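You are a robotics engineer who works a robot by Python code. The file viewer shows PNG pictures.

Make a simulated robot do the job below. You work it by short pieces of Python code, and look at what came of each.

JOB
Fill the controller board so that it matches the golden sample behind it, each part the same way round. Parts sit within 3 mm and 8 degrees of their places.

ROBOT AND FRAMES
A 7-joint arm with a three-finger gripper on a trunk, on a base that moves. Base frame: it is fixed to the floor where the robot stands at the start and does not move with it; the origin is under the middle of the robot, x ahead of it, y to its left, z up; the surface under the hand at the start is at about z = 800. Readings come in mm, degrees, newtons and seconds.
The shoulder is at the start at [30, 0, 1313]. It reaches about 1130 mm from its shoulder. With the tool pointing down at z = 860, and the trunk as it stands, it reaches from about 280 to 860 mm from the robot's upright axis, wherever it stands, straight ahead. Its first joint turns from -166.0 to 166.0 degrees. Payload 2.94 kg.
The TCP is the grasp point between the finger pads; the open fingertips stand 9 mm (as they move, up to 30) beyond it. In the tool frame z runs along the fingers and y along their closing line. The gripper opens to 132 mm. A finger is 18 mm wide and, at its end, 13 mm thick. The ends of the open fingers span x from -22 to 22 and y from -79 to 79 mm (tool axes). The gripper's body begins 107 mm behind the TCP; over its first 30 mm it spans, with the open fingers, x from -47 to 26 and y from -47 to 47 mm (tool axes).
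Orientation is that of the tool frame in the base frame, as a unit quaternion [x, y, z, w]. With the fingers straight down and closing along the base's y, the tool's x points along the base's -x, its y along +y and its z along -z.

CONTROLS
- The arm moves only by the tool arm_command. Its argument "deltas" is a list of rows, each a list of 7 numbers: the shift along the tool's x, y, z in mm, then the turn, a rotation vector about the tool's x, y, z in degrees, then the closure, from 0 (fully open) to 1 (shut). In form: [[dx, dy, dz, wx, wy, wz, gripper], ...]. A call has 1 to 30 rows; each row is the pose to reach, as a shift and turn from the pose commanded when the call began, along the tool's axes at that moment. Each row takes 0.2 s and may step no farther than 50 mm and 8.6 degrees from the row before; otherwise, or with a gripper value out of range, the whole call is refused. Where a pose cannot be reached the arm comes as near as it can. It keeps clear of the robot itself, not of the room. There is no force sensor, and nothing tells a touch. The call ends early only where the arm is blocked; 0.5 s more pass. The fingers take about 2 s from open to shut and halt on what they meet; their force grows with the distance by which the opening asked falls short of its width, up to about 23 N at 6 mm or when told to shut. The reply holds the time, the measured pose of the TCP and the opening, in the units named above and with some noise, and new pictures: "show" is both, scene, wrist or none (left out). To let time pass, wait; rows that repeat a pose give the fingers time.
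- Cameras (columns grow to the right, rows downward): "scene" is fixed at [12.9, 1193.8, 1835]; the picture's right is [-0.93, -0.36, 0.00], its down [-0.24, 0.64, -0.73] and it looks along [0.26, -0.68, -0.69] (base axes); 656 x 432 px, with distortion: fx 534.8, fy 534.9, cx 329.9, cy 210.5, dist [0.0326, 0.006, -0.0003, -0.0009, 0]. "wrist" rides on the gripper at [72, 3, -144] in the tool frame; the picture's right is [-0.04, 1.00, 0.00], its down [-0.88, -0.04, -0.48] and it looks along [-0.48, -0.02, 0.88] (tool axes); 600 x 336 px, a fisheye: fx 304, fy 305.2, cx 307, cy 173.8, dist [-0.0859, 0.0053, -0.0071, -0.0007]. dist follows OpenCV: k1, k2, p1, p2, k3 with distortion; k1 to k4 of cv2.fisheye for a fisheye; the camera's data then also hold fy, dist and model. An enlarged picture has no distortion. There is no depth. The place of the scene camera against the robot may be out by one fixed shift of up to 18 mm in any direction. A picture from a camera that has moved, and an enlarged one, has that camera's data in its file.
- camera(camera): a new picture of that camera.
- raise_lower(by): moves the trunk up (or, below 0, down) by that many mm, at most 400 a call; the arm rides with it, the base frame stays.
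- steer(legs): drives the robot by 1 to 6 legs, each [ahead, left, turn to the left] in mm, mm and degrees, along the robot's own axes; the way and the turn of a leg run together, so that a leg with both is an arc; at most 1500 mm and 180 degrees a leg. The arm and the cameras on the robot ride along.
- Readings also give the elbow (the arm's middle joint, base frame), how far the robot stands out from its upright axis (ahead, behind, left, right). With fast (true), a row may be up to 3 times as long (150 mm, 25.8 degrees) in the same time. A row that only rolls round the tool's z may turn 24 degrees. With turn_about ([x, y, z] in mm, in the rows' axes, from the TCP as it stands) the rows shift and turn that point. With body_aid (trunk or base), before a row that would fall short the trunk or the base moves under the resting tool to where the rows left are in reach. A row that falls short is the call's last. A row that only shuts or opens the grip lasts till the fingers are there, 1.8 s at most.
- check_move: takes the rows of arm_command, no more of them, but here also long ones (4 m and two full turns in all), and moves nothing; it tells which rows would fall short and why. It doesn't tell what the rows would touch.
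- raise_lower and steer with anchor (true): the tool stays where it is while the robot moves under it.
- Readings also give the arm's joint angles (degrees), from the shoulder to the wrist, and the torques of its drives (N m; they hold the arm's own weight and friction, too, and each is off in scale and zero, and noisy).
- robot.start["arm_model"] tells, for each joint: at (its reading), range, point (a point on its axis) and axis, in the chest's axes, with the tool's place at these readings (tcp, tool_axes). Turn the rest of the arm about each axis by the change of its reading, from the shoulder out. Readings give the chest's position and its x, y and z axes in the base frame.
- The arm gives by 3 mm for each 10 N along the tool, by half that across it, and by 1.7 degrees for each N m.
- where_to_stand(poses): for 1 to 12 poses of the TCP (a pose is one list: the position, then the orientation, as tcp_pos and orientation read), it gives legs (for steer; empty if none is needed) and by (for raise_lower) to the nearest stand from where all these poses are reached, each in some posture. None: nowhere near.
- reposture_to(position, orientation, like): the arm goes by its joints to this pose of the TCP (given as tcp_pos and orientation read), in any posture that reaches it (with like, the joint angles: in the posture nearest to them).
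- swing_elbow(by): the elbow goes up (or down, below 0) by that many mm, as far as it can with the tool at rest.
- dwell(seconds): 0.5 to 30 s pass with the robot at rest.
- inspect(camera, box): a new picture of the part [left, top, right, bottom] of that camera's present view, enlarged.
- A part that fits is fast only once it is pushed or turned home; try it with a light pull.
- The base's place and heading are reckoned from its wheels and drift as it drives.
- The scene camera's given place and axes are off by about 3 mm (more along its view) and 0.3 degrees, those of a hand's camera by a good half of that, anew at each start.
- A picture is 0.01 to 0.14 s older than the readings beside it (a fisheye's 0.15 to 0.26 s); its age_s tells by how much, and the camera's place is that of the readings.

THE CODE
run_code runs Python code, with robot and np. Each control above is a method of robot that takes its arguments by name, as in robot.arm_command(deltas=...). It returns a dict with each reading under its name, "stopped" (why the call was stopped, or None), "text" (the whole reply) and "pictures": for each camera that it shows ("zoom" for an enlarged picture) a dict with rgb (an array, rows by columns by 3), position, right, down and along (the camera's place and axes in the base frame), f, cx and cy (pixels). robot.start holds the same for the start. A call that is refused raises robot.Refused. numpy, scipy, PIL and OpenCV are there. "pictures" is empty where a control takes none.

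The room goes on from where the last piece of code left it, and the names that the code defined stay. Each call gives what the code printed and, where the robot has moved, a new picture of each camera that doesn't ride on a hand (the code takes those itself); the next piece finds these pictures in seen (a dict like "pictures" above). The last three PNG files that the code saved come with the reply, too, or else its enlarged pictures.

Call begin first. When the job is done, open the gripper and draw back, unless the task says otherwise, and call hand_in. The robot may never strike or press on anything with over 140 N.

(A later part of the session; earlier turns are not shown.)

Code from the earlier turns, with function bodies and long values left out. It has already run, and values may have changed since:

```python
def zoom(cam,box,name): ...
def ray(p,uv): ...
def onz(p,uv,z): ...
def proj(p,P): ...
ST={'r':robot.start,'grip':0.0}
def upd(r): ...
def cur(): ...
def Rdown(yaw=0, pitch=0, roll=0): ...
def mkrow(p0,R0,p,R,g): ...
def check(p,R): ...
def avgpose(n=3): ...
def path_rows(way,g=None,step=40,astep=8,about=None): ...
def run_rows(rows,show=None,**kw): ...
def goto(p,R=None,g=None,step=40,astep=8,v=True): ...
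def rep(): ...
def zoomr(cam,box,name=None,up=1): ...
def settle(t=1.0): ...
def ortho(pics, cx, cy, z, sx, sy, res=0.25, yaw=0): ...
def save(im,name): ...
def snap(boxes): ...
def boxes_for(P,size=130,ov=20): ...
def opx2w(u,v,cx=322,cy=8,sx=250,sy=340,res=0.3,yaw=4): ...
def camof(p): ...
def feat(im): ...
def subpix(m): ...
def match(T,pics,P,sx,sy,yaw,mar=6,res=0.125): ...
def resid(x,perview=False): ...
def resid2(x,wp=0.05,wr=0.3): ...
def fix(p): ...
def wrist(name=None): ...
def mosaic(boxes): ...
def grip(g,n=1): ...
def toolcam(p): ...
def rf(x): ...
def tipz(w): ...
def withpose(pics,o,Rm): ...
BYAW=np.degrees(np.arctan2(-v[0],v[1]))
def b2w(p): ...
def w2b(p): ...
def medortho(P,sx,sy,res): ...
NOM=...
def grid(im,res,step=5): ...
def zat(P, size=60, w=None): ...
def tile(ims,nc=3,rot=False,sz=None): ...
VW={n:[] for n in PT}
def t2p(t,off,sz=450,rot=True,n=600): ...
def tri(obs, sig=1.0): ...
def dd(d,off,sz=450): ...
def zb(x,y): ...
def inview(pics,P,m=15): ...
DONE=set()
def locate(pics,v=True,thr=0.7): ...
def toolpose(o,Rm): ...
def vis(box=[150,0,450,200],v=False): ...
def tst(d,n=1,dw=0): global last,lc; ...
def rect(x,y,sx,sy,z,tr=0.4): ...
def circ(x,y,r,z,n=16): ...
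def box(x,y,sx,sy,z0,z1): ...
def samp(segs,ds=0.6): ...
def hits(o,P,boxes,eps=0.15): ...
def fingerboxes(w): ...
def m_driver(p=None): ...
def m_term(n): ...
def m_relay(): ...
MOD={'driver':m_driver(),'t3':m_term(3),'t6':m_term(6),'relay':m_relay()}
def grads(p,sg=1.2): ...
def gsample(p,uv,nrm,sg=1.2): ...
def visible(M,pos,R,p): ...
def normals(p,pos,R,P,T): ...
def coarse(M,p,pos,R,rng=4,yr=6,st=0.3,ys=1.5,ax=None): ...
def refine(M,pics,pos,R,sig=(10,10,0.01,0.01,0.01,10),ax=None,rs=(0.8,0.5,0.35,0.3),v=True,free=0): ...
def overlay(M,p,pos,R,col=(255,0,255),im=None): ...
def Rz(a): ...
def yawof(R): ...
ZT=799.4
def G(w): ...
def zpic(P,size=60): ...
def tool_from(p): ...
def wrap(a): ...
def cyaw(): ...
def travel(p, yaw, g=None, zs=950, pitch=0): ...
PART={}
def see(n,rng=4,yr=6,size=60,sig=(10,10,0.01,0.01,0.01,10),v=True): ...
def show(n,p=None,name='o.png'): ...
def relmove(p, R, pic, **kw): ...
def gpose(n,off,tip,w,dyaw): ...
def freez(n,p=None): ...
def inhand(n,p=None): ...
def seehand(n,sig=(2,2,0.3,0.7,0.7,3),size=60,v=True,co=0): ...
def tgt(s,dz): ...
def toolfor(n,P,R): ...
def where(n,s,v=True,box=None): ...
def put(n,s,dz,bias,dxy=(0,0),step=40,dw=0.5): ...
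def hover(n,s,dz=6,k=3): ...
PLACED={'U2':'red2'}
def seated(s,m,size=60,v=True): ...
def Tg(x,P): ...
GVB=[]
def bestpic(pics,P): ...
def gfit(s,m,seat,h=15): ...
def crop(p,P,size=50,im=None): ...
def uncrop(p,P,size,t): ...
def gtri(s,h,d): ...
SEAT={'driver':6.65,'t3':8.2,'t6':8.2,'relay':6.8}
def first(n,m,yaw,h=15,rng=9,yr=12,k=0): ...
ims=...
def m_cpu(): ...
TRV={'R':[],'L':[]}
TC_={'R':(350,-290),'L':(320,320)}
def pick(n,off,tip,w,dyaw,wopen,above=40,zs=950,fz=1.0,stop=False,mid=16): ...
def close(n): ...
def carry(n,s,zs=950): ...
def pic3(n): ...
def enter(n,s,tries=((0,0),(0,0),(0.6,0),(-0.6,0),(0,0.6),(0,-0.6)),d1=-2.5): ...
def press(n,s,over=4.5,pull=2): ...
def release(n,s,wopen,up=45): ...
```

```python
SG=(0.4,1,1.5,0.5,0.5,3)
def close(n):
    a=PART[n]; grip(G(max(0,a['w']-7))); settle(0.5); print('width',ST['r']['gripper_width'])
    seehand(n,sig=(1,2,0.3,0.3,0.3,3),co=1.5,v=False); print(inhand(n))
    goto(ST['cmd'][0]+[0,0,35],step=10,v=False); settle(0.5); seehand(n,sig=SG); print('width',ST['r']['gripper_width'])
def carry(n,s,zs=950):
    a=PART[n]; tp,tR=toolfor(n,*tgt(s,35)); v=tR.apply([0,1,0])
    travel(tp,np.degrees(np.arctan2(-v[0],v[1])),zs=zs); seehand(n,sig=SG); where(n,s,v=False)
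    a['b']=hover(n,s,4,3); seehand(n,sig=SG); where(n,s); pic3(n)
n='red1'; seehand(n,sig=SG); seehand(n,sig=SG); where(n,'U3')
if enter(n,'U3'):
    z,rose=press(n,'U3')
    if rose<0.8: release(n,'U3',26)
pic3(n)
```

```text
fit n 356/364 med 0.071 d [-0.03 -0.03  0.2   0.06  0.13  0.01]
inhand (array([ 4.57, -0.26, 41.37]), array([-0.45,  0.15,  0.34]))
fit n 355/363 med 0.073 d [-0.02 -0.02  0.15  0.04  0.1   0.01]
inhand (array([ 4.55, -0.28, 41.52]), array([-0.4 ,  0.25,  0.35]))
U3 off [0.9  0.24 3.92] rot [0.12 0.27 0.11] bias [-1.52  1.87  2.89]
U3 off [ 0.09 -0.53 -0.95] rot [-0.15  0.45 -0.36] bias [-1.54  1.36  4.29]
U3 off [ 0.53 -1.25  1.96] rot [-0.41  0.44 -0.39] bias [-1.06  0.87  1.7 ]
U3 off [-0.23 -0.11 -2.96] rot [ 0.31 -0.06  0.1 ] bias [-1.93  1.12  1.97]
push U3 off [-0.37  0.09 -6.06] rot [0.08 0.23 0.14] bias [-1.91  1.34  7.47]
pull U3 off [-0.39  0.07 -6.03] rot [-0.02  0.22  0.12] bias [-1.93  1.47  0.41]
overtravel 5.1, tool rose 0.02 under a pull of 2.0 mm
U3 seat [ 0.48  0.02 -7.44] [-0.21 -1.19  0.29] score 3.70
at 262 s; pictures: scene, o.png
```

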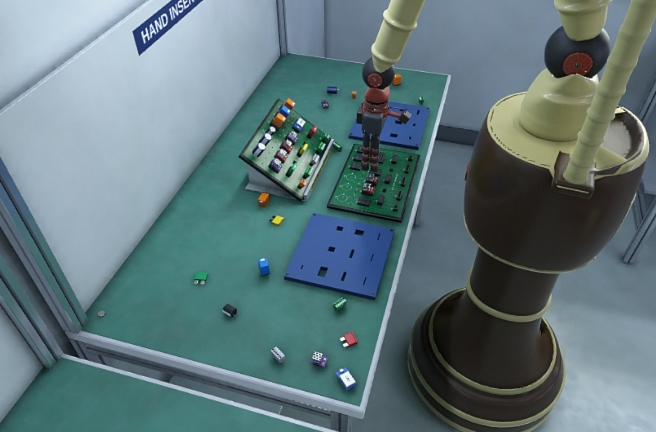

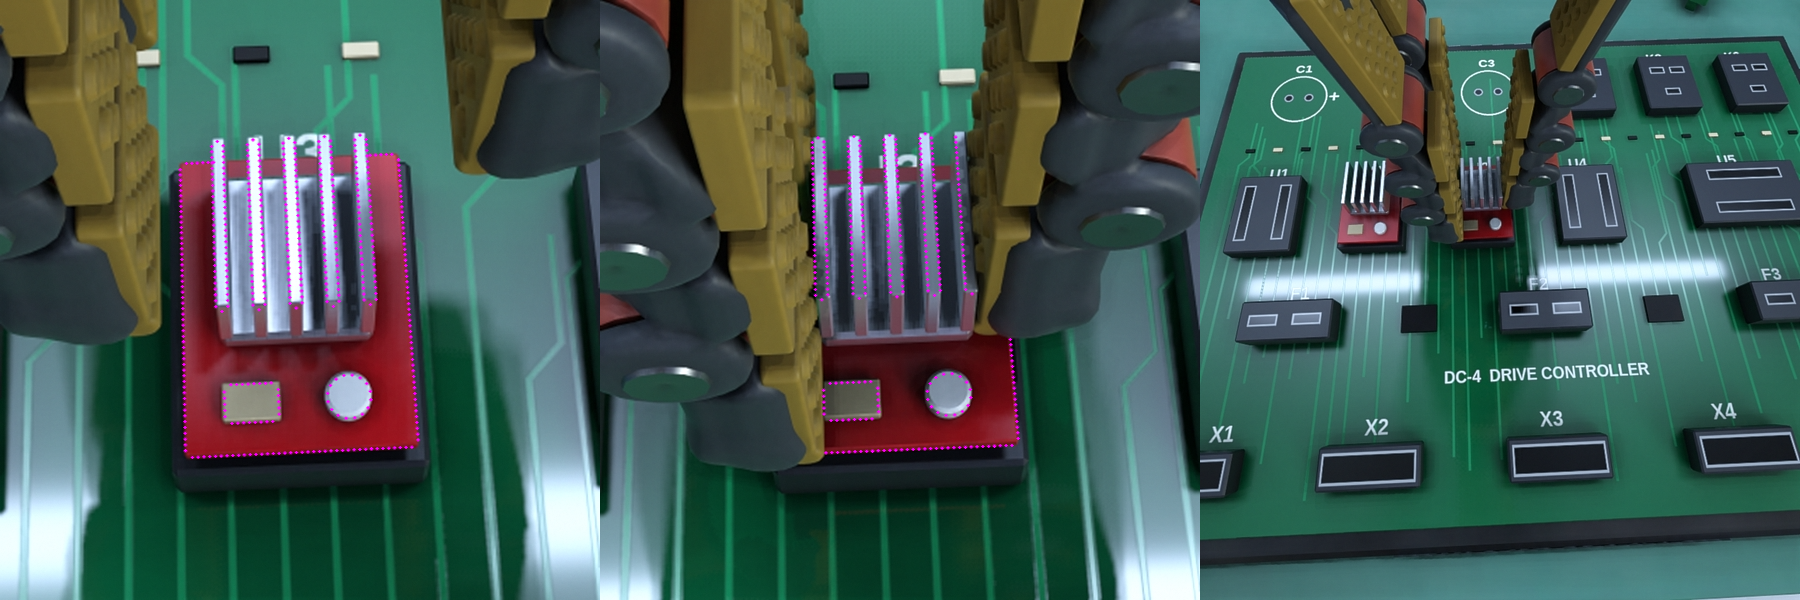

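```python
def enter(n,s,tries=((0,0),(0,0),(0,0),(0.6,0),(-0.6,0),(0,0.6),(0,-0.6)),d1=-3.5):
    a=PART[n]; sg=(0.4,1,0.5,0.5,0.5,3)
    for dxy in tries:
        put(n,s,d1,a['b'],dxy,step=2.5); seehand(n,sig=sg,v=False); print('enter',end=' '); e,er=where(n,s)
        if e[2]<d1+1.3: return True
        put(n,s,2.5,a['b'],step=3); seehand(n,sig=sg,v=False); where(n,s,v=False)
        a['b']=((a['b'][0]*3+ST['bias'][0])/4,ST['bias'][1])
    return False
def finish(n,s,wopen,**kw):
    if enter(n,s):
        z,rose=press(n,s,**kw)
        if rose<0.8 and z<-SEAT[PART[n]['m']]+1.6: release(n,s,wopen); return True
    print('NOT DONE'); pic3(n); return False
pick('purp2',(4,0),12.5,16,0,30); carry('purp2','U4'); finish('purp2','U4',26)
```

```text
purp2 [ 613.81 -317.72  799.4 ] yaw -58.8 grasp err [-0.17  0.06 -0.38] freez [-0.4  -0.22 -1.15]
pre (array([ 4.06, -0.17, 42.92]), array([ 0.1 ,  0.37, -0.08]))
width 16.0
(array([ 4.7 , -0.31, 42.87]), array([ 0.12,  0.38, -0.08]))
fit n 347/355 med 0.076 d [ 0.13 -0.02  0.24  0.01  0.04  0.53]
inhand (array([ 4.84, -0.33, 43.1 ]), array([0.13, 0.42, 0.45]))
width 16.0
fit n 345/352 med 0.077 d [ 0.07 -0.02  0.07  0.09  0.08 -0.17]
inhand (array([ 4.91, -0.35, 43.17]), array([0.22, 0.49, 0.27]))
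U4 off [ 0.62 -0.33  9.15] rot [0.05 0.01 0.33] bias [-0.21  0.08  2.66]
U4 off [-2.17  0.8   7.16] rot [ 0.01  0.06 -0.19] bias [-2.39  0.7   2.81]
U4 off [-0.48  0.43  5.13] rot [ 0.01  0.05 -0.19] bias [-2.86  1.07  2.44]
U4 off [0.26 0.26 3.48] rot [ 0.1  -0.36  0.32] bias [-2.66  1.09  2.13]
fit n 349/354 med 0.076 d [ 0.09 -0.1  -0.2   0.21  0.09 -0.03]
inhand (array([ 5.  , -0.45, 42.97]), array([0.44, 0.58, 0.25]))
U4 off [0.17 0.16 3.67] rot [-0.11 -0.27  0.34] bias [-2.66  1.09  2.13]
enter U4 off [-0.18 -0.16 -4.14] rot [-0.06  0.25 -0.07] bias [-2.67  0.8   1.81]
push U4 off [-0.37  0.04 -6.23] rot [-0.18  0.52 -0.13] bias [-2.67  1.07  7.34]
pull U4 off [-0.37  0.03 -6.21] rot [-0.24  0.41 -0.17] bias [-2.74  1.11  0.45]
overtravel 4.9, tool rose 0.03 under a pull of 2.0 mm
U4 seat [-0.35  0.16 -7.51] [-0.1   2.36  0.13] score 3.71
at 293 s; pictures: scene, o.png
```

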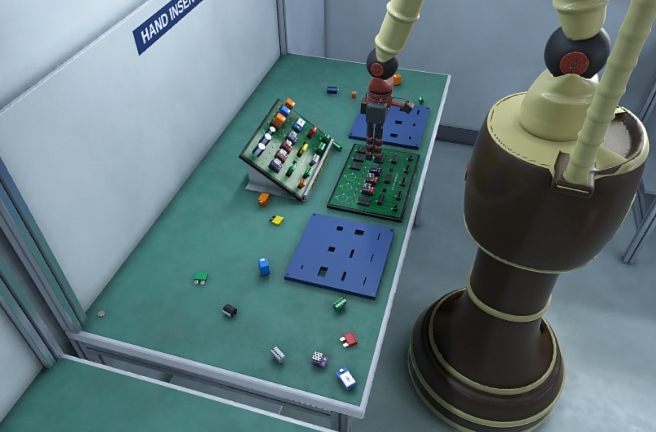

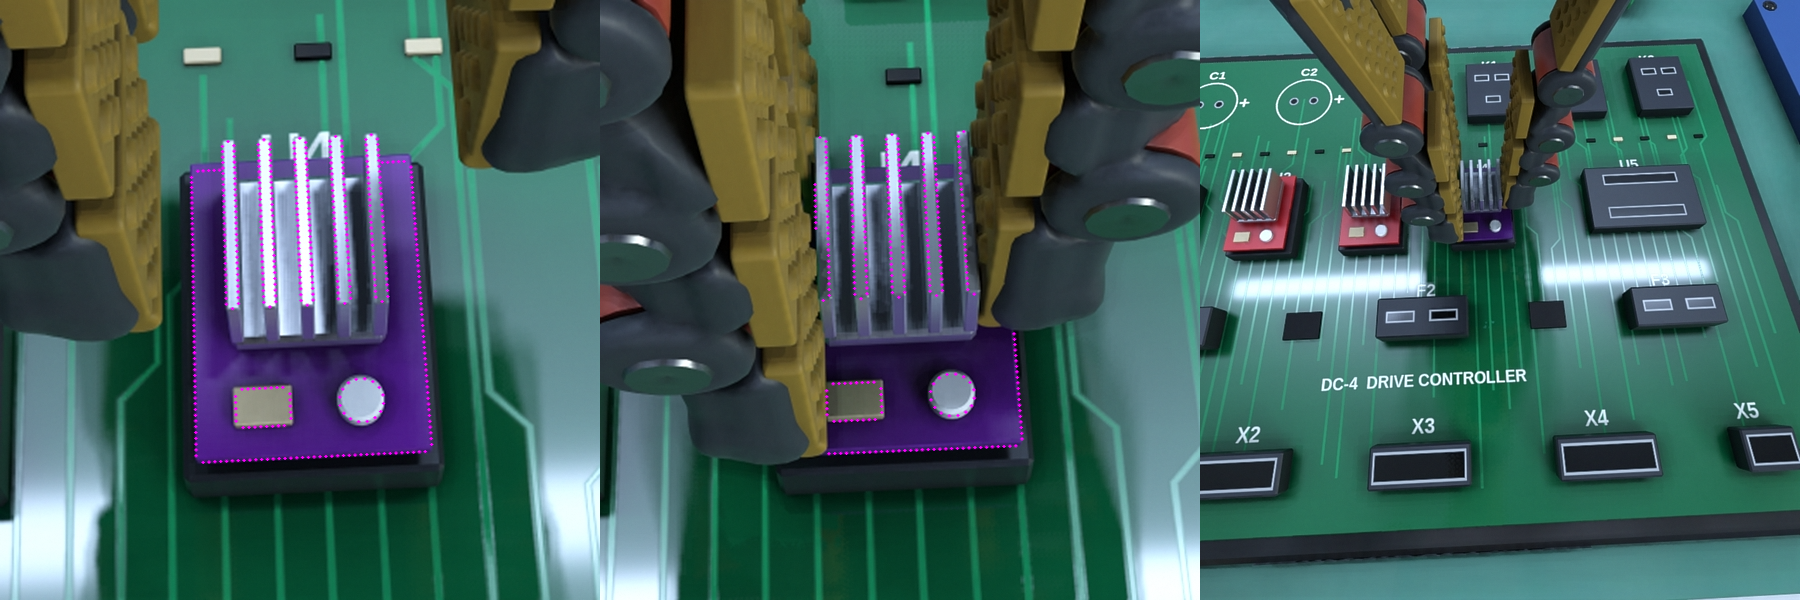

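```python
pick('purp',(4,0),12.5,16,0,30); carry('purp','U1'); finish('purp','U1',26)
```

```text
purp [262.32 630.85 799.4 ] yaw 1.6 grasp err [-0.27 -0.74  1.17] freez [-1.17 -0.27 -0.98]
pre (array([ 3.93,  0.81, 41.22]), array([-0.11,  0.01,  0.03]))
width 16.1
(array([ 5.06, -0.2 , 41.3 ]), array([-0.08, -0.01,  0.19]))
fit n 354/356 med 0.074 d [ 0.15 -0.02  0.18  0.05  0.07  0.23]
inhand (array([ 5.21, -0.22, 41.48]), array([-0.03,  0.07,  0.41]))
width 16.1
fit n 347/356 med 0.080 d [ 0.04 -0.01 -0.08  0.05  0.12 -0.03]
inhand (array([ 5.24, -0.23, 41.4 ]), array([0.02, 0.19, 0.38]))
U1 off [-1.49 -0.12 10.43] rot [ 0.26 -0.08 -0.01] bias [-1.63  1.23  3.34]
U1 off [ 0.08 -0.07  6.61] rot [-0.26 -0.12  0.  ] bias [-1.65  1.35  2.96]
U1 off [ 0.46 -0.28  5.93] rot [ 0.16  0.09 -0.02] bias [-1.1   0.99  3.39]
U1 off [-0.69 -0.03  3.68] rot [ 0.17  0.1  -0.01] bias [-1.99  0.97  2.85]
fit n 346/356 med 0.080 d [ 0.06 -0.08 -0.08  0.16  0.1  -0.07]
inhand (array([ 5.31, -0.31, 41.32]), array([0.17, 0.29, 0.32]))
U1 off [-0.76 -0.11  3.77] rot [0.02 0.2  0.06] bias [-1.99  0.97  2.85]
enter U1 off [-0.21 -0.18 -4.43] rot [ 0.02  0.32 -0.06] bias [-1.59  0.89  2.13]
push U1 off [-0.4  -0.03 -5.91] rot [-0.04  0.52 -0.16] bias [-1.68  1.08  8.28]
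pull U1 off [-0.29 -0.13 -6.04] rot [-0.36  0.15 -0.28] bias [-1.87  1.32  0.92]
overtravel 5.2, tool rose -0.10 under a pull of 2.0 mm
U1 seat [ 0.4   0.06 -7.24] [ 0.02 -0.54  0.19] score 3.69
at 323 s; pictures: scene, o.png
```

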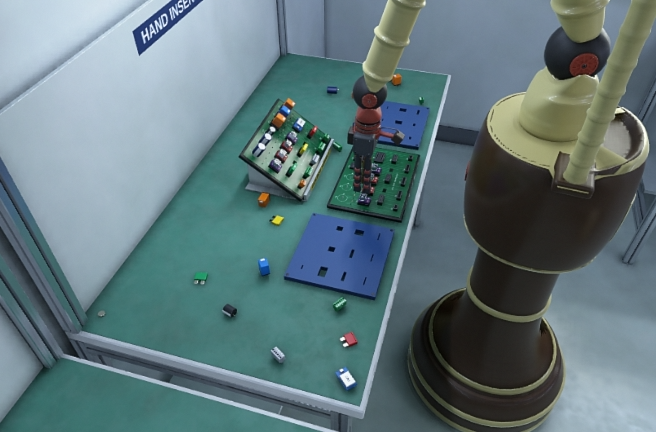

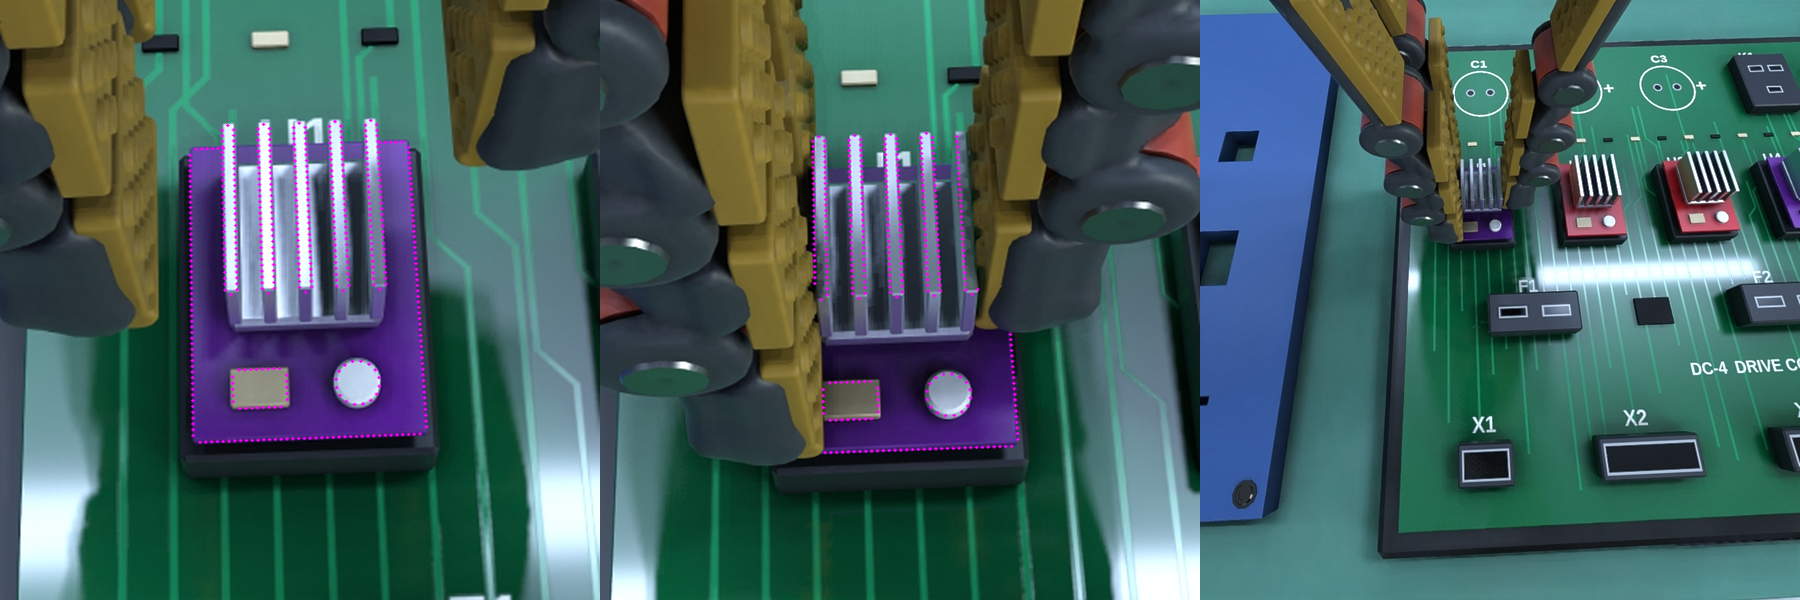

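```python
PART['cpu']['h']=13
PART['cpu']['pos']=np.array([196.5,646.5,ZT])
pick('cpu',(0,-4),11.6,22,-90,36,stop=True)
```

```text
cpu [194.87 649.09 799.4 ] yaw -128.9 grasp err [-0.19  0.31  0.84] freez [ 0.17  0.68 -0.7 ]
pre (array([ 3.74, -0.22, 40.99]), array([  0.09,  -0.35, -90.08]))
at 331 s; pictures: scene, o.png
```

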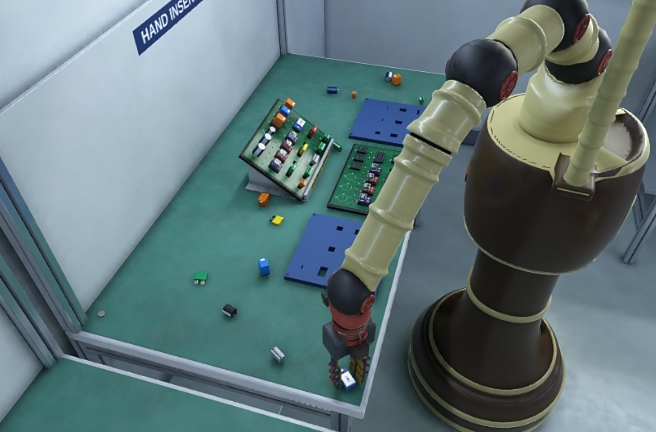

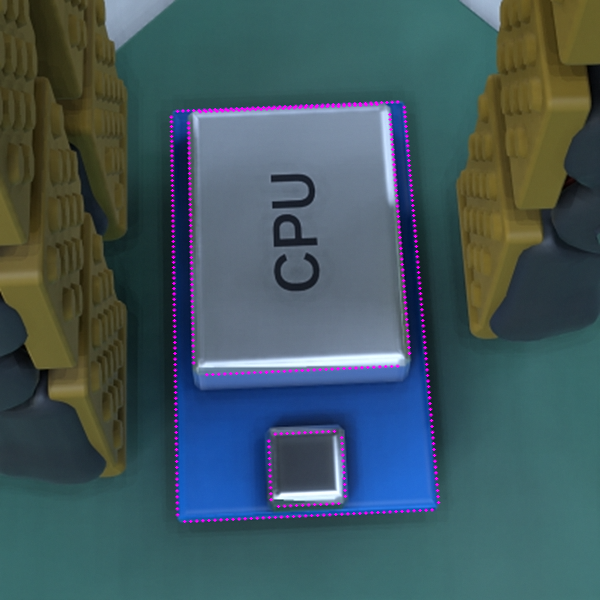

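```python
close('cpu'); carry('cpu','U5'); finish('cpu','U5',32)
```

```text
width 21.9
(array([ 3.45, -0.16, 41.02]), array([  0.06,  -0.29, -89.66]))
fit n 253/264 med 0.052 d [ 0.04  0.   -0.03  0.05  0.08  0.12]
inhand (array([ 3.49, -0.16, 40.99]), array([  0.04,  -0.19, -89.54]))
width 21.9
fit n 249/264 med 0.066 d [ 0.17 -0.02 -0.34  0.1   0.32  0.24]
inhand (array([ 3.66, -0.18, 40.65]), array([ -0.13,   0.14, -89.3 ]))
U5 off [-0.62  0.    9.41] rot [ 0.12  0.22 -0.2 ] bias [-2.06  0.73  1.63]
U5 off [ 0.53 -0.21  7.42] rot [-0.23 -0.38  0.3 ] bias [-1.78  0.71  2.06]
U5 off [-0.21  0.88  6.65] rot [ 0.25 -0.17 -0.23] bias [-2.18  1.38  3.19]
U5 off [-0.84  0.48  4.62] rot [ 0.08  0.36 -0.21] bias [-2.6   1.43  3.24]
fit n 250/264 med 0.056 d [ 0.08 -0.01 -0.1   0.04  0.27 -0.02]
inhand (array([ 3.74, -0.19, 40.55]), array([ -0.32,   0.39, -89.32]))
U5 off [-0.85  0.56  4.72] rot [ 0.35  0.4  -0.19] bias [-2.6   1.43  3.24]
enter U5 off [ 0.08  0.67 -3.22] rot [ 0.3  -0.09  0.27] bias [-2.19  1.81  3.09]
push U5 off [ 0.2   0.7  -5.22] rot [ 0.62 -0.1   0.36] bias [-2.1   1.76  8.86]
pull U5 off [ 0.21  0.69 -5.25] rot [ 0.74 -0.16  0.33] bias [-2.15  1.53  0.81]
overtravel 5.9, tool rose 0.01 under a pull of 2.0 mm
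U5 seat [ 0.2   0.28 -5.76] [ 0.28 -0.17  0.57] score 3.71
at 358 s; pictures: scene, o.png
```

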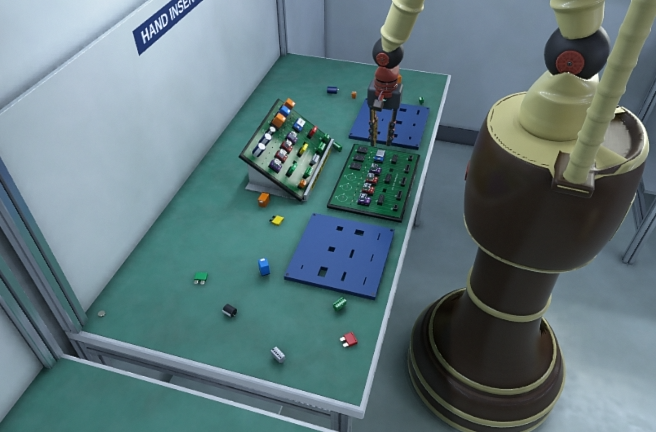

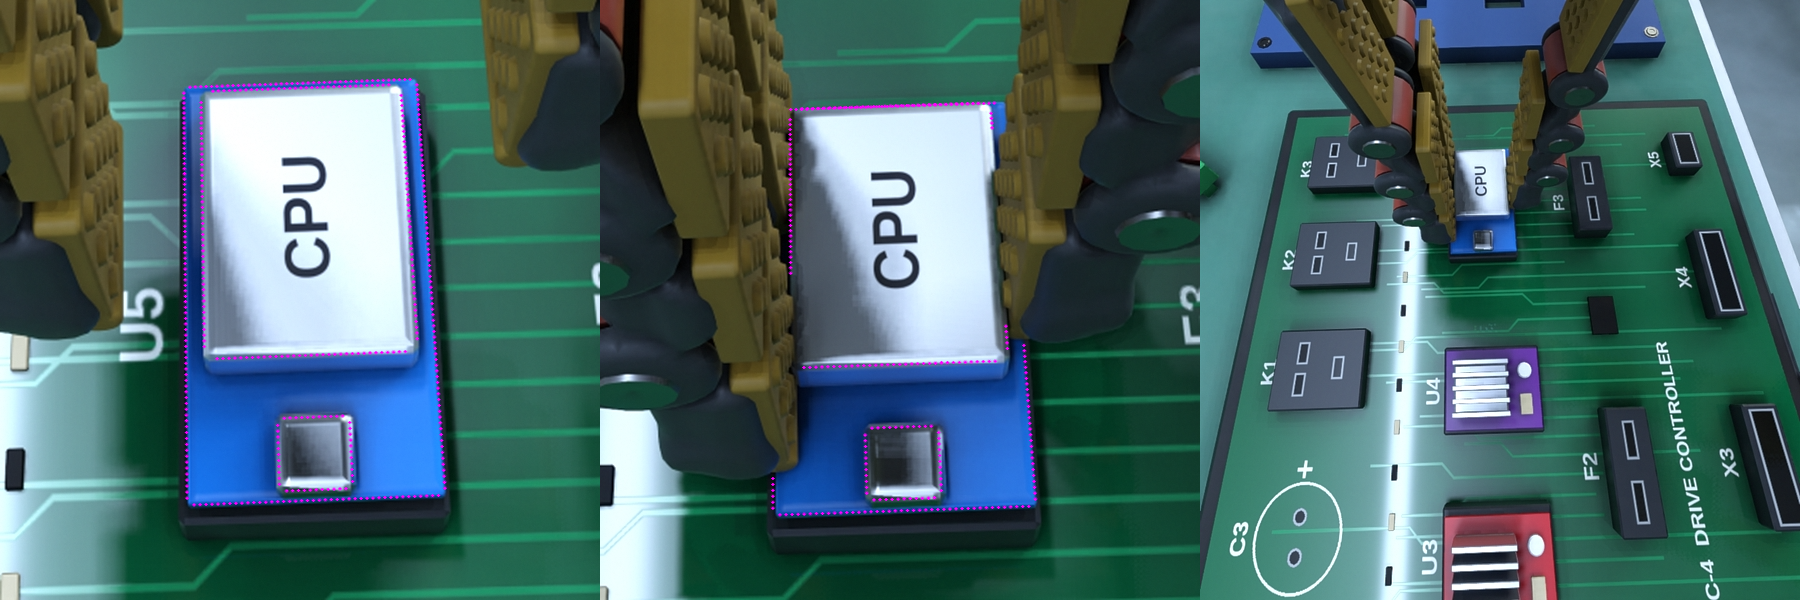

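```python
for k in ('grey','g6a','g6b','o3','g3'): PART[k]['h']=19
pick('grey',(0,0),11,15,-90,29,fz=0,stop=True)
```

```text
grey [350.35 650.48 799.4 ] yaw 62.7 grasp err [-0.6  -0.39 -0.73] freez [-1.71 -1.53 -2.87 -1.7 ]
pre (array([ 0.56,  0.4 , 40.54]), array([  0.04,  -0.05, -90.  ]))
at 369 s; pictures: scene, o.png
```

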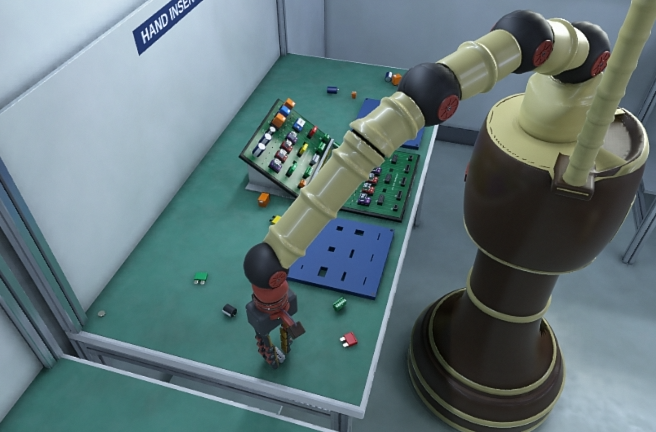

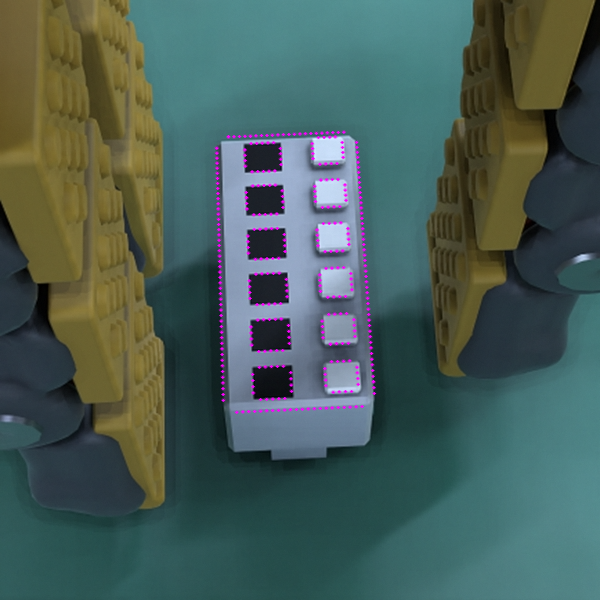

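```python
def m_term(n):
    H=22;s=[];L=n*5.08
    for k in range(n):
        y=(k-(n-1)/2)*5.08; s+=rect(-4.3,y,3.5,3.5,H+0.7,0.6)+rect(2.6,y,4,3.6,H+0.1)
    s+=rect(0,0,15,L,8.6,1.2)+rect(0,0,6,L-2.3,0,0.5)
    return dict(segs=s,boxes=[box(0,0,15,L,8.6,H-0.3),box(0,0,6,L-2.3,0,9)])
MOD['t3']=m_term(3);MOD['t6']=m_term(6)
n='grey';a=PART[n]; a['pos'],a['R']=refine(MOD['t6'],[a['pic']],a['pos'],a['R']); print(freez(n),inhand(n))
a['pre']=overlay(MOD['t6'],a['pic'],a['pos'],a['R'])
for s,m in (('X1','t3'),('X2','t6'),('X3','t6'),('X4','t6'),('X5','t3')): gfit(s,m,8)
gfit('U5','cpu',6.65)
close(n); carry(n,'X3')
```

```text
fit n 242/250 med 0.058 d [-0.02 -0.06 -0.    0.   -0.    0.13]
[ 0.17 -0.09 -0.47] (array([ 0.55,  0.34, 40.54]), array([  0.04,  -0.05, -90.13]))
X1 golden [ 0.26 -0.04 -8.17] [-0.09 -0.56 -0.14]
X2 golden [ 0.16 -0.01 -7.91] [ 0.   -0.38  0.02]
X3 golden [ 0.26  0.03 -7.81] [ 0.01 -0.69  0.01]
X4 golden [ 0.17  0.12 -7.93] [-0.03 -0.38  0.05]
X5 golden [ 0.19  0.12 -8.05] [ 0.1  -0.45  0.16]
U5 golden [-0.11  0.27 -6.84] [ 0.56  0.71 -0.25]
width 15.3
(array([ 0.23, -0.73, 40.54]), array([  0.01,  -0.07, -89.73]))
fit n 238/251 med 0.061 d [ 0.    0.03  0.04 -0.04  0.03 -0.05]
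inhand (array([ 0.23, -0.7 , 40.58]), array([ -0.05,  -0.07, -89.78]))
width 15.3
fit n 231/251 med 0.072 d [-0.04  0.01  0.18  0.07  0.11 -0.03]
inhand (array([ 0.2 , -0.69, 40.76]), array([ -0.08,   0.07, -89.81]))
X3 off [-0.66  0.33 10.96] rot [0.04 0.07 0.16] bias [-0.56  2.09  3.43]
X3 off [-1.97 -0.07  6.36] rot [-0.02  0.05 -0.34] bias [-2.49  1.9   2.79]
X3 off [ 0.27 -0.    5.97] rot [-0.06  0.16  0.17] bias [-2.11  1.97  3.26]
X3 off [0.89 0.01 3.98] rot [ 0.03 -0.27  0.19] bias [-1.6   1.97  3.01]
fit n 239/251 med 0.070 d [-0.03  0.    0.11  0.03  0.07  0.04]
inhand (array([ 0.16, -0.69, 40.87]), array([ -0.11,   0.15, -89.77]))
X3 off [ 0.89 -0.02  3.86] rot [ 0.11 -0.24  0.15] bias [-1.6   1.97  3.01]
at 384 s; pictures: scene, o.png
```

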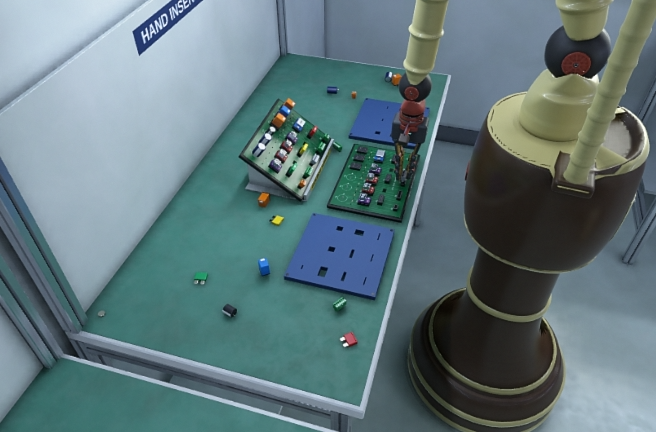

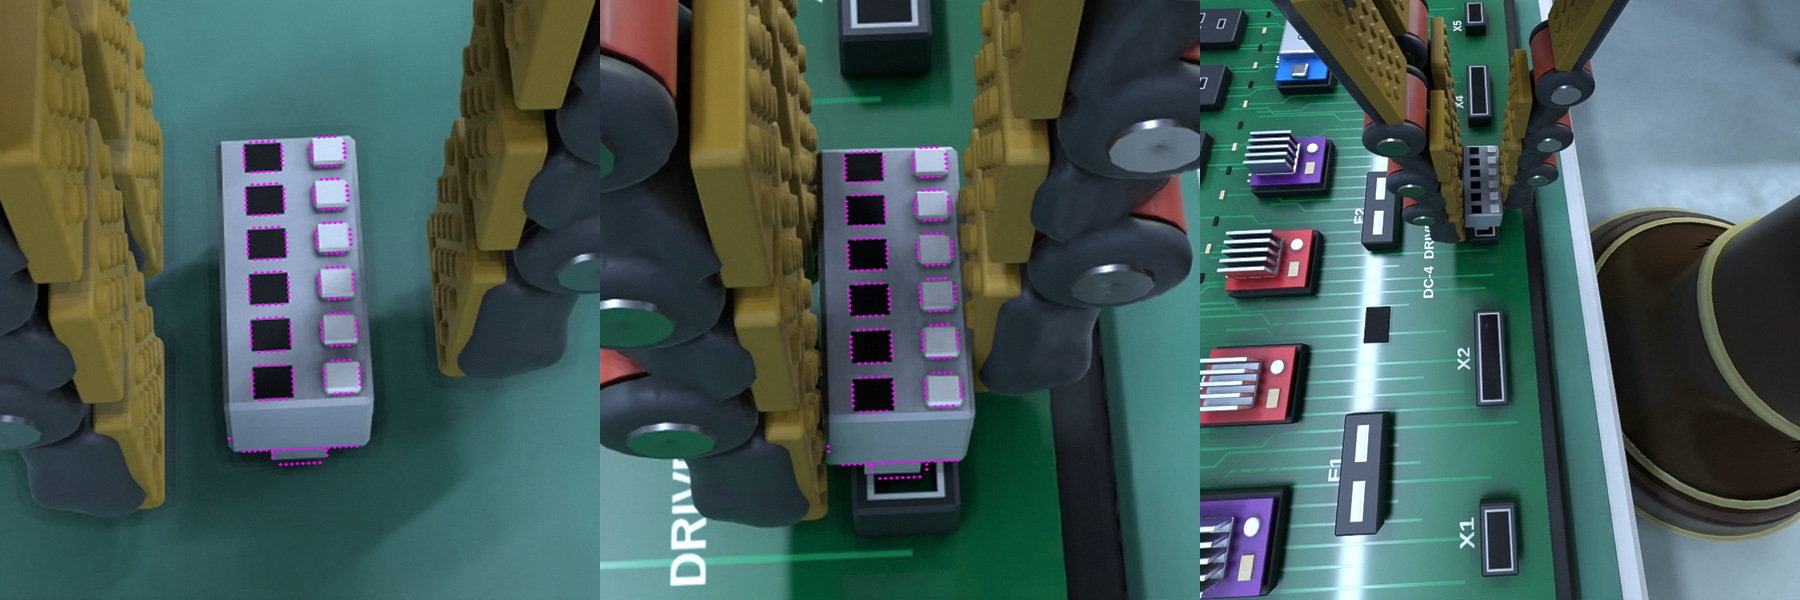

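```python
SEAT['t3']=SEAT['t6']=8.0
finish('grey','X3',25)
```

```text
enter X3 off [-0.69 -0.29 -4.54] rot [ 0.12 -0.31 -0.36] bias [-2.93  1.49  1.96]
push X3 off [ 0.09 -0.01 -8.01] rot [ 0.35 -0.08 -0.37] bias [-2.29  1.78  7.42]
pull X3 off [ 0.05  0.02 -7.88] rot [ 0.27  0.06 -0.39] bias [-1.99  1.86  1.07]
overtravel 4.5, tool rose 0.05 under a pull of 2.0 mm
X3 seat [ 0.61  0.09 -7.57] [ 0.3  -1.29 -0.24] score 3.68
at 392 s; pictures: scene, o.png
```

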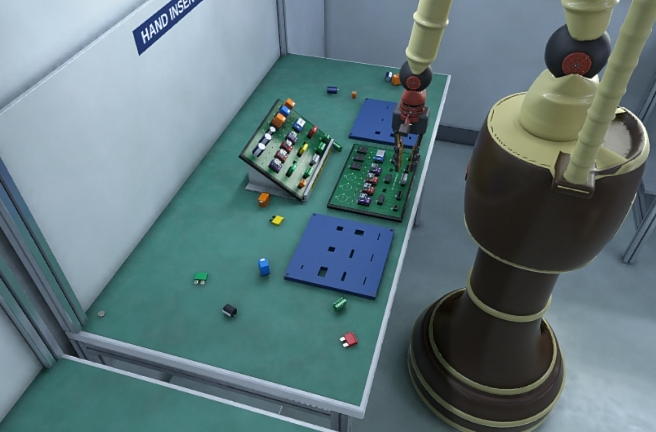

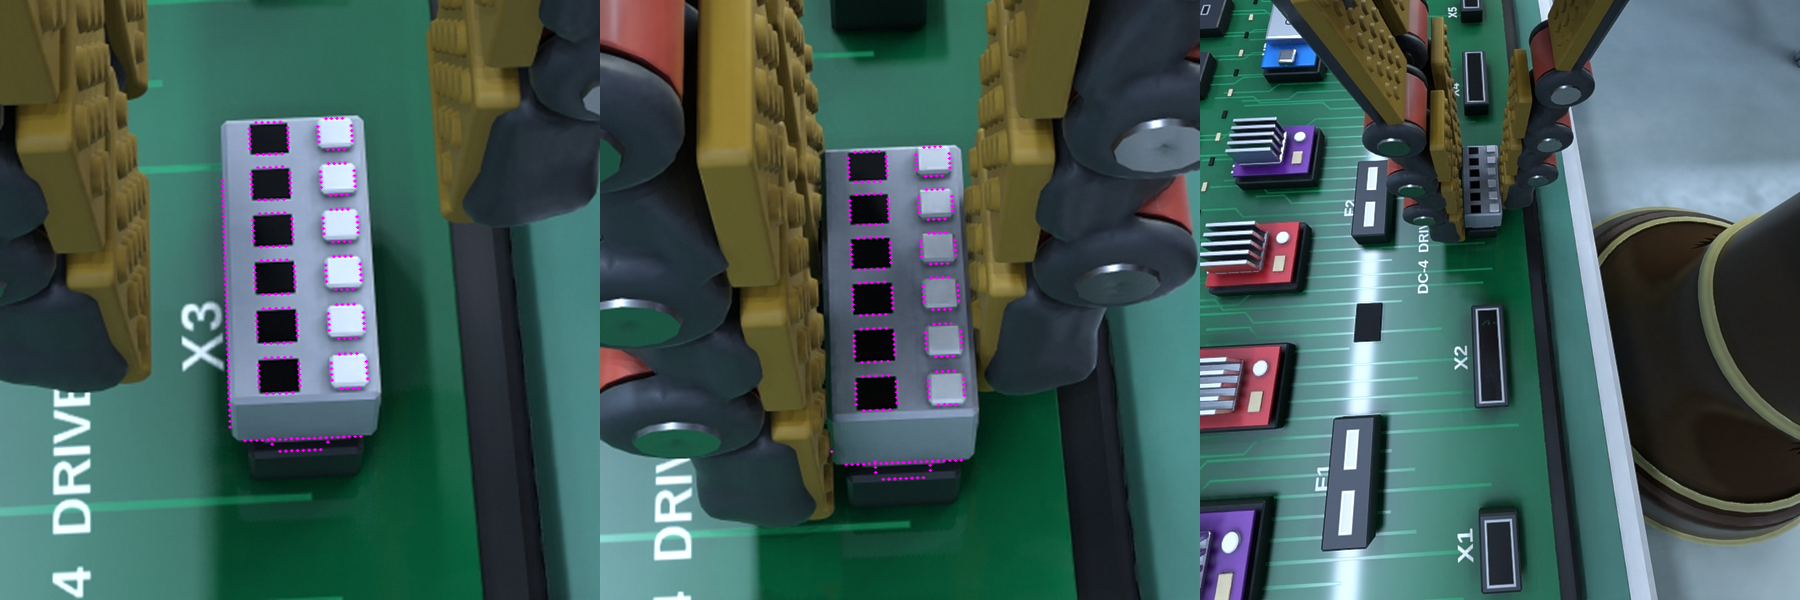

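```python
pick('g6a',(0,0),11,15,90,27,fz=0.5); carry('g6a','X2'); finish('g6a','X2',25)
```

```text
g6a [271.04 480.46 799.4 ] yaw -27.4 grasp err [ 0.45 -0.24 -0.11] freez [-1.77 -1.19 -1.74]
pre (array([-0.93,  0.11, 40.79]), array([ 0.01, -0.25, 90.1 ]))
width 15.1
(array([-0.73, -0.41, 40.85]), array([-0.05, -0.21, 90.24]))
fit n 235/251 med 0.062 d [-0.09  0.08  0.32 -0.29  0.04  0.01]
inhand (array([-0.82, -0.33, 41.17]), array([-0.24,  0.05, 90.26]))
width 15.1
fit n 239/251 med 0.060 d [-0.06  0.12  0.04 -0.22  0.07 -0.03]
inhand (array([-0.88, -0.21, 41.21]), array([-0.37,  0.28, 90.22]))
X2 off [-0.48  0.96  9.14] rot [ 0.12 -0.01  0.33] bias [-2.72  3.41  1.02]
X2 off [ 0.05 -0.96  7.56] rot [-0.35 -0.03 -0.2 ] bias [-2.65  2.7   1.59]
X2 off [ 0.11 -0.19  6.06] rot [0.04 0.15 0.31] bias [-2.41  2.5   2.14]
X2 off [-0.12 -0.85  4.47] rot [ 0.08 -0.27 -0.19] bias [-2.79  1.67  2.33]
fit n 240/252 med 0.053 d [-0.01  0.07  0.06 -0.16  0.05 -0.01]
inhand (array([-0.89, -0.14, 41.27]), array([-0.45,  0.45, 90.22]))
X2 off [-0.19 -0.84  4.41] rot [ 0.03 -0.11 -0.19] bias [-2.79  1.67  2.32]
enter X2 off [ 0.35 -0.31 -2.59] rot [ 0.16  0.06 -0.1 ] bias [-2.24  1.89  2.98]
push X2 off [-0.12  0.36 -8.3 ] rot [ 0.01  0.13 -0.15] bias [-2.58  2.45  6.2 ]
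pull X2 off [-0.16  0.26 -8.32] rot [-0.18  0.35 -0.19] bias [-2.6   2.68  0.03]
overtravel 4.2, tool rose 0.01 under a pull of 2.0 mm
X2 seat [-0.09 -0.79 -6.76] [-1.5  -0.19 -0.1 ] score 3.70
at 422 s; pictures: scene, o.png
```

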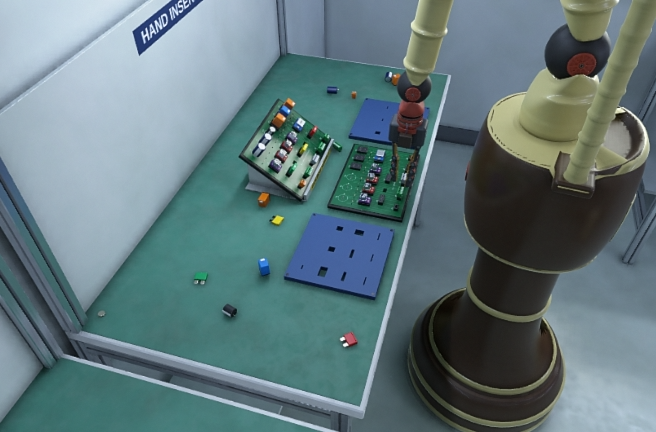

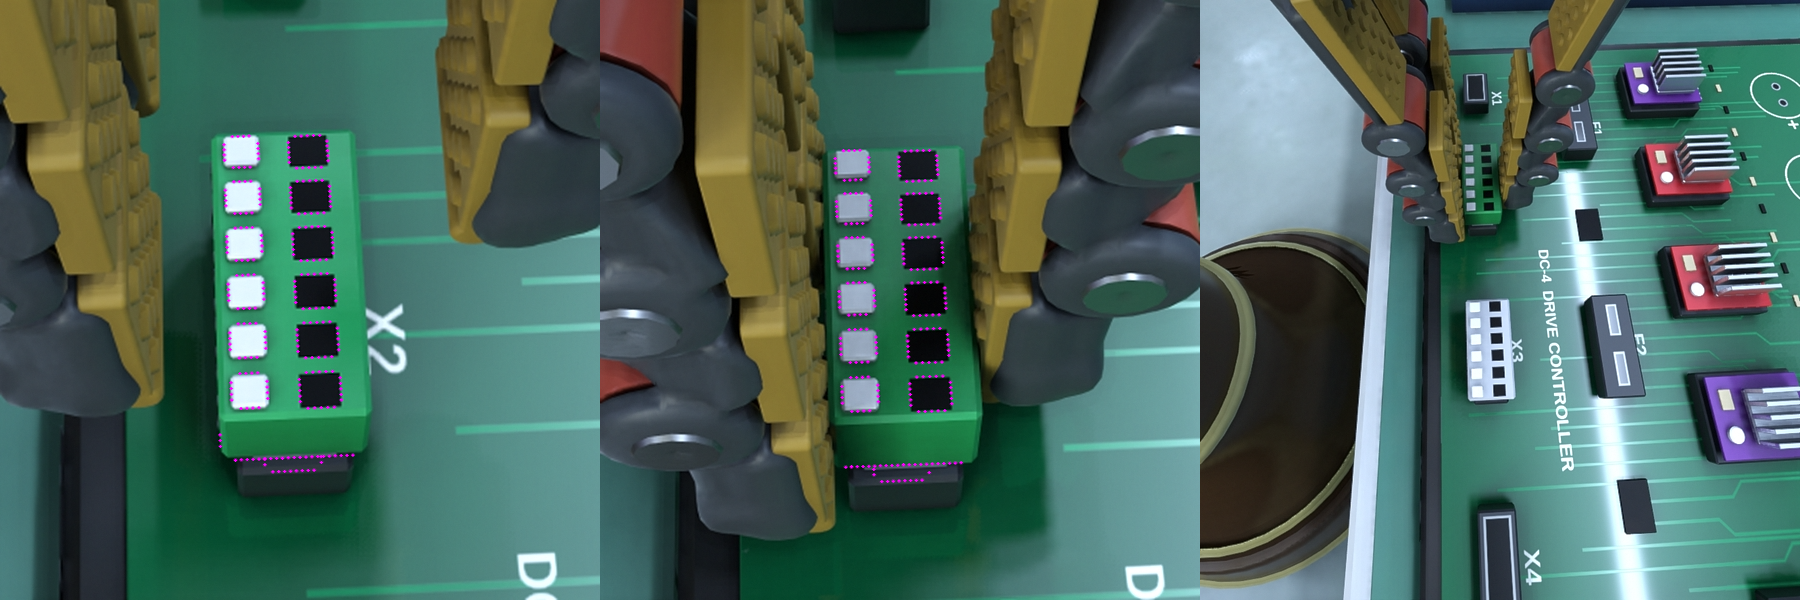

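```python
pick('o3',(0,0),11,15,90,27,fz=0.3); carry('o3','X1'); finish('o3','X1',25)
```

```text
o3 [ 535.89 -405.81  799.4 ] yaw 101.8 grasp err [-0.45  0.03 -0.03] freez [-1.92 -1.36 -0.97 -0.69]
pre (array([ 0.31, -0.03, 40.05]), array([-0.05, -0.05, 90.1 ]))
width 15.1
(array([ 0.09, -0.26, 40.1 ]), array([-0.07, -0.05, 90.33]))
fit n 133/145 med 0.055 d [-0.12 -0.01  0.32 -0.03  0.03 -0.  ]
inhand (array([-0.03, -0.27, 40.42]), array([-0.07, -0.  , 90.33]))
width 15.1
fit n 134/144 med 0.059 d [-0.13  0.01  0.52 -0.02  0.08 -0.17]
inhand (array([-0.16, -0.25, 40.94]), array([-0.03,  0.08, 90.15]))
X1 off [ 0.14  0.96 10.06] rot [-0.06  0.14 -0.16] bias [0.01 4.1  1.75]
X1 off [-0.21 -0.93  7.12] rot [ 0.04 -0.33  0.33] bias [-0.37  3.11  1.86]
X1 off [-0.27 -0.45  5.47] rot [-0.19  0.22 -0.18] bias [-0.46  2.78  1.84]
X1 off [-0.08 -0.28  4.48] rot [-0.07 -0.19 -0.14] bias [-0.62  2.7   2.32]
fit n 133/144 med 0.060 d [-0.12  0.    0.35 -0.03  0.09  0.02]
inhand (array([-0.28, -0.25, 41.29]), array([ 0.02,  0.17, 90.17]))
X1 off [-0.1  -0.16  4.1 ] rot [-0.17 -0.18 -0.16] bias [-0.64  2.7   2.31]
enter X1 off [-0.15 -0.24 -2.73] rot [0.32 0.04 0.35] bias [-0.57  2.36  2.86]
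push X1 off [ 0.    0.21 -8.21] rot [ 0.08 -0.16  0.19] bias [-0.6   2.92  6.33]
pull X1 off [-0.11  0.2  -8.23] rot [-0.05  0.05  0.09] bias [-0.54  2.97  0.01]
overtravel 4.3, tool rose 0.00 under a pull of 2.0 mm
X1 seat [-0.56  0.03 -9.24] [-0.73  0.73  0.06] score 3.70
at 465 s; pictures: scene, o.png
```

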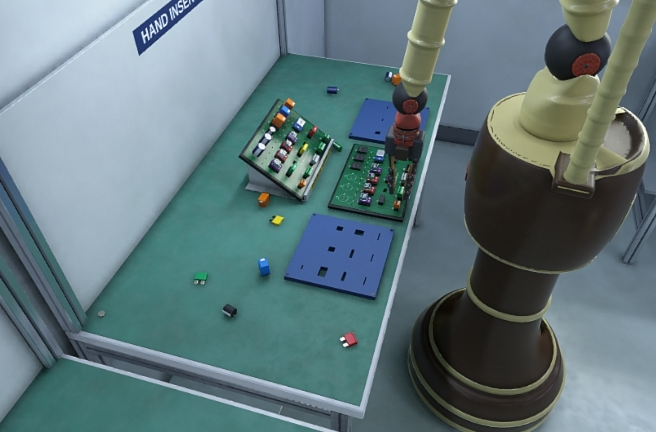

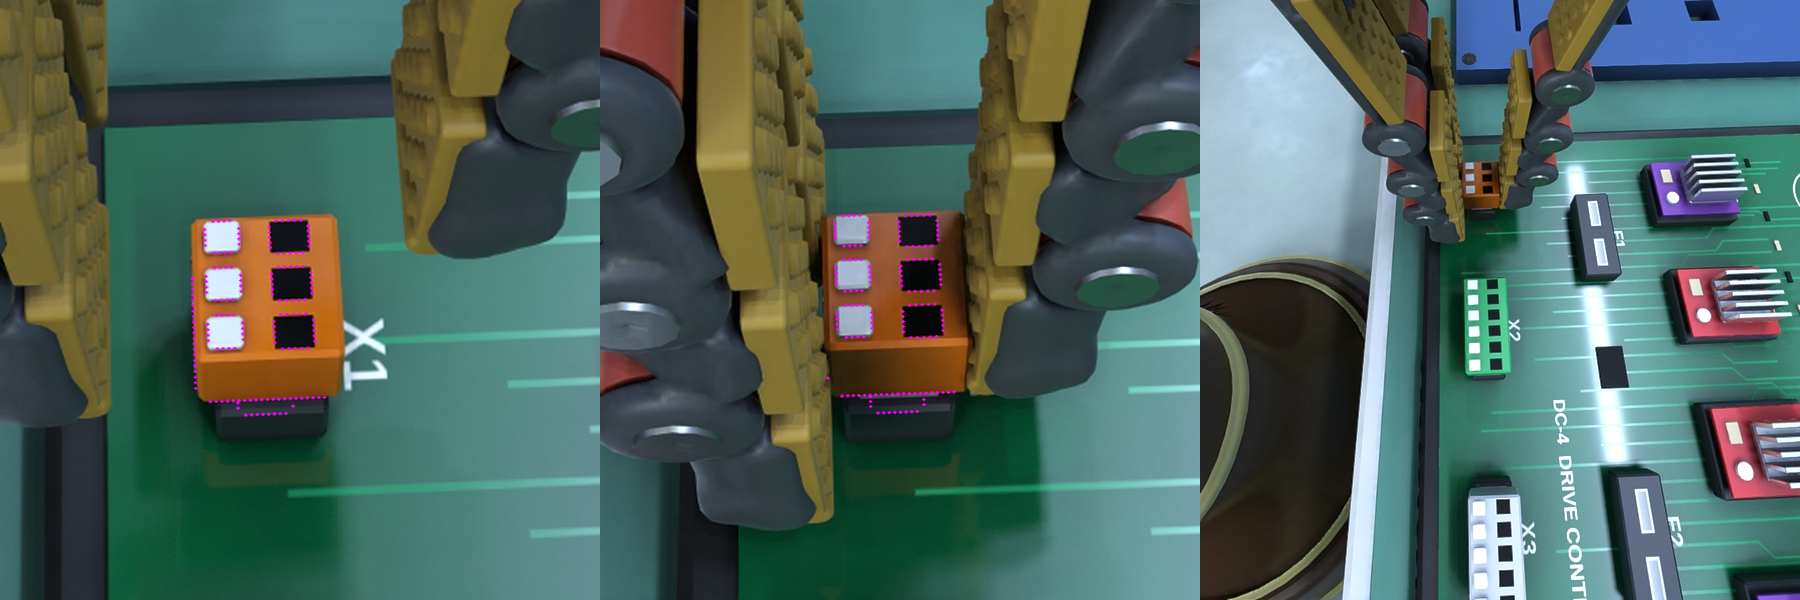

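```python
pick('g3',(0,0),11,15,-90,27,fz=0.5); carry('g3','X5'); finish('g3','X5',25)
```

```text
g3 [ 301.53 -452.56  799.4 ] yaw -156.8 grasp err [-0.06 -0.9  -1.16] freez [ 0.63 -2.2  -1.4 ]
pre (array([-0.2 ,  0.82, 41.68]), array([  0.04,   0.11, -90.07]))
width 15.1
(array([-0.43, -0.45, 41.71]), array([ -0.02,   0.07, -89.97]))
fit n 131/144 med 0.058 d [-0.08  0.08  0.26 -0.13  0.1   0.06]
inhand (array([-0.51, -0.36, 41.96]), array([ -0.2 ,   0.06, -89.91]))
width 15.1
fit n 126/144 med 0.049 d [-0.05  0.02  0.08 -0.09  0.06  0.05]
inhand (array([-0.56, -0.34, 42.05]), array([ -0.31,   0.03, -89.86]))
X5 off [-1.48  0.57 10.97] rot [-0.04 -0.26 -0.42] bias [-4.02  3.64  2.95]
X5 off [ 0.7  -0.73  6.82] rot [-0.24  0.39  0.09] bias [-3.    3.16  2.76]
X5 off [ 0.67 -0.09  5.33] rot [-0.08 -0.09  0.08] bias [-2.4   3.18  2.6 ]
X5 off [0.3  0.51 3.93] rot [-0.09 -0.06  0.09] bias [-2.49  3.77  2.61]
fit n 130/145 med 0.050 d [-0.04  0.02  0.14 -0.06  0.03 -0.09]
inhand (array([-0.6 , -0.32, 42.19]), array([ -0.38,   0.01, -89.95]))
X5 off [0.31 0.45 3.6 ] rot [-0.01 -0.2   0.17] bias [-2.55  3.7   2.42]
enter X5 off [ 0.23 -0.3  -3.38] rot [ 0.38 -0.04  0.17] bias [-2.39  2.8   2.81]
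push X5 off [ 0.05  0.08 -8.14] rot [0.44 0.05 0.26] bias [-2.5   3.1   7.02]
pull X5 off [ 0.08  0.13 -8.15] rot [ 0.49 -0.06  0.24] bias [-2.61  3.1   0.66]
overtravel 4.4, tool rose 0.01 under a pull of 2.0 mm
X5 seat [ 0.5  -0.14 -7.87] [-0.19 -0.85  0.38] score 3.40
at 500 s; pictures: scene, o.png
```

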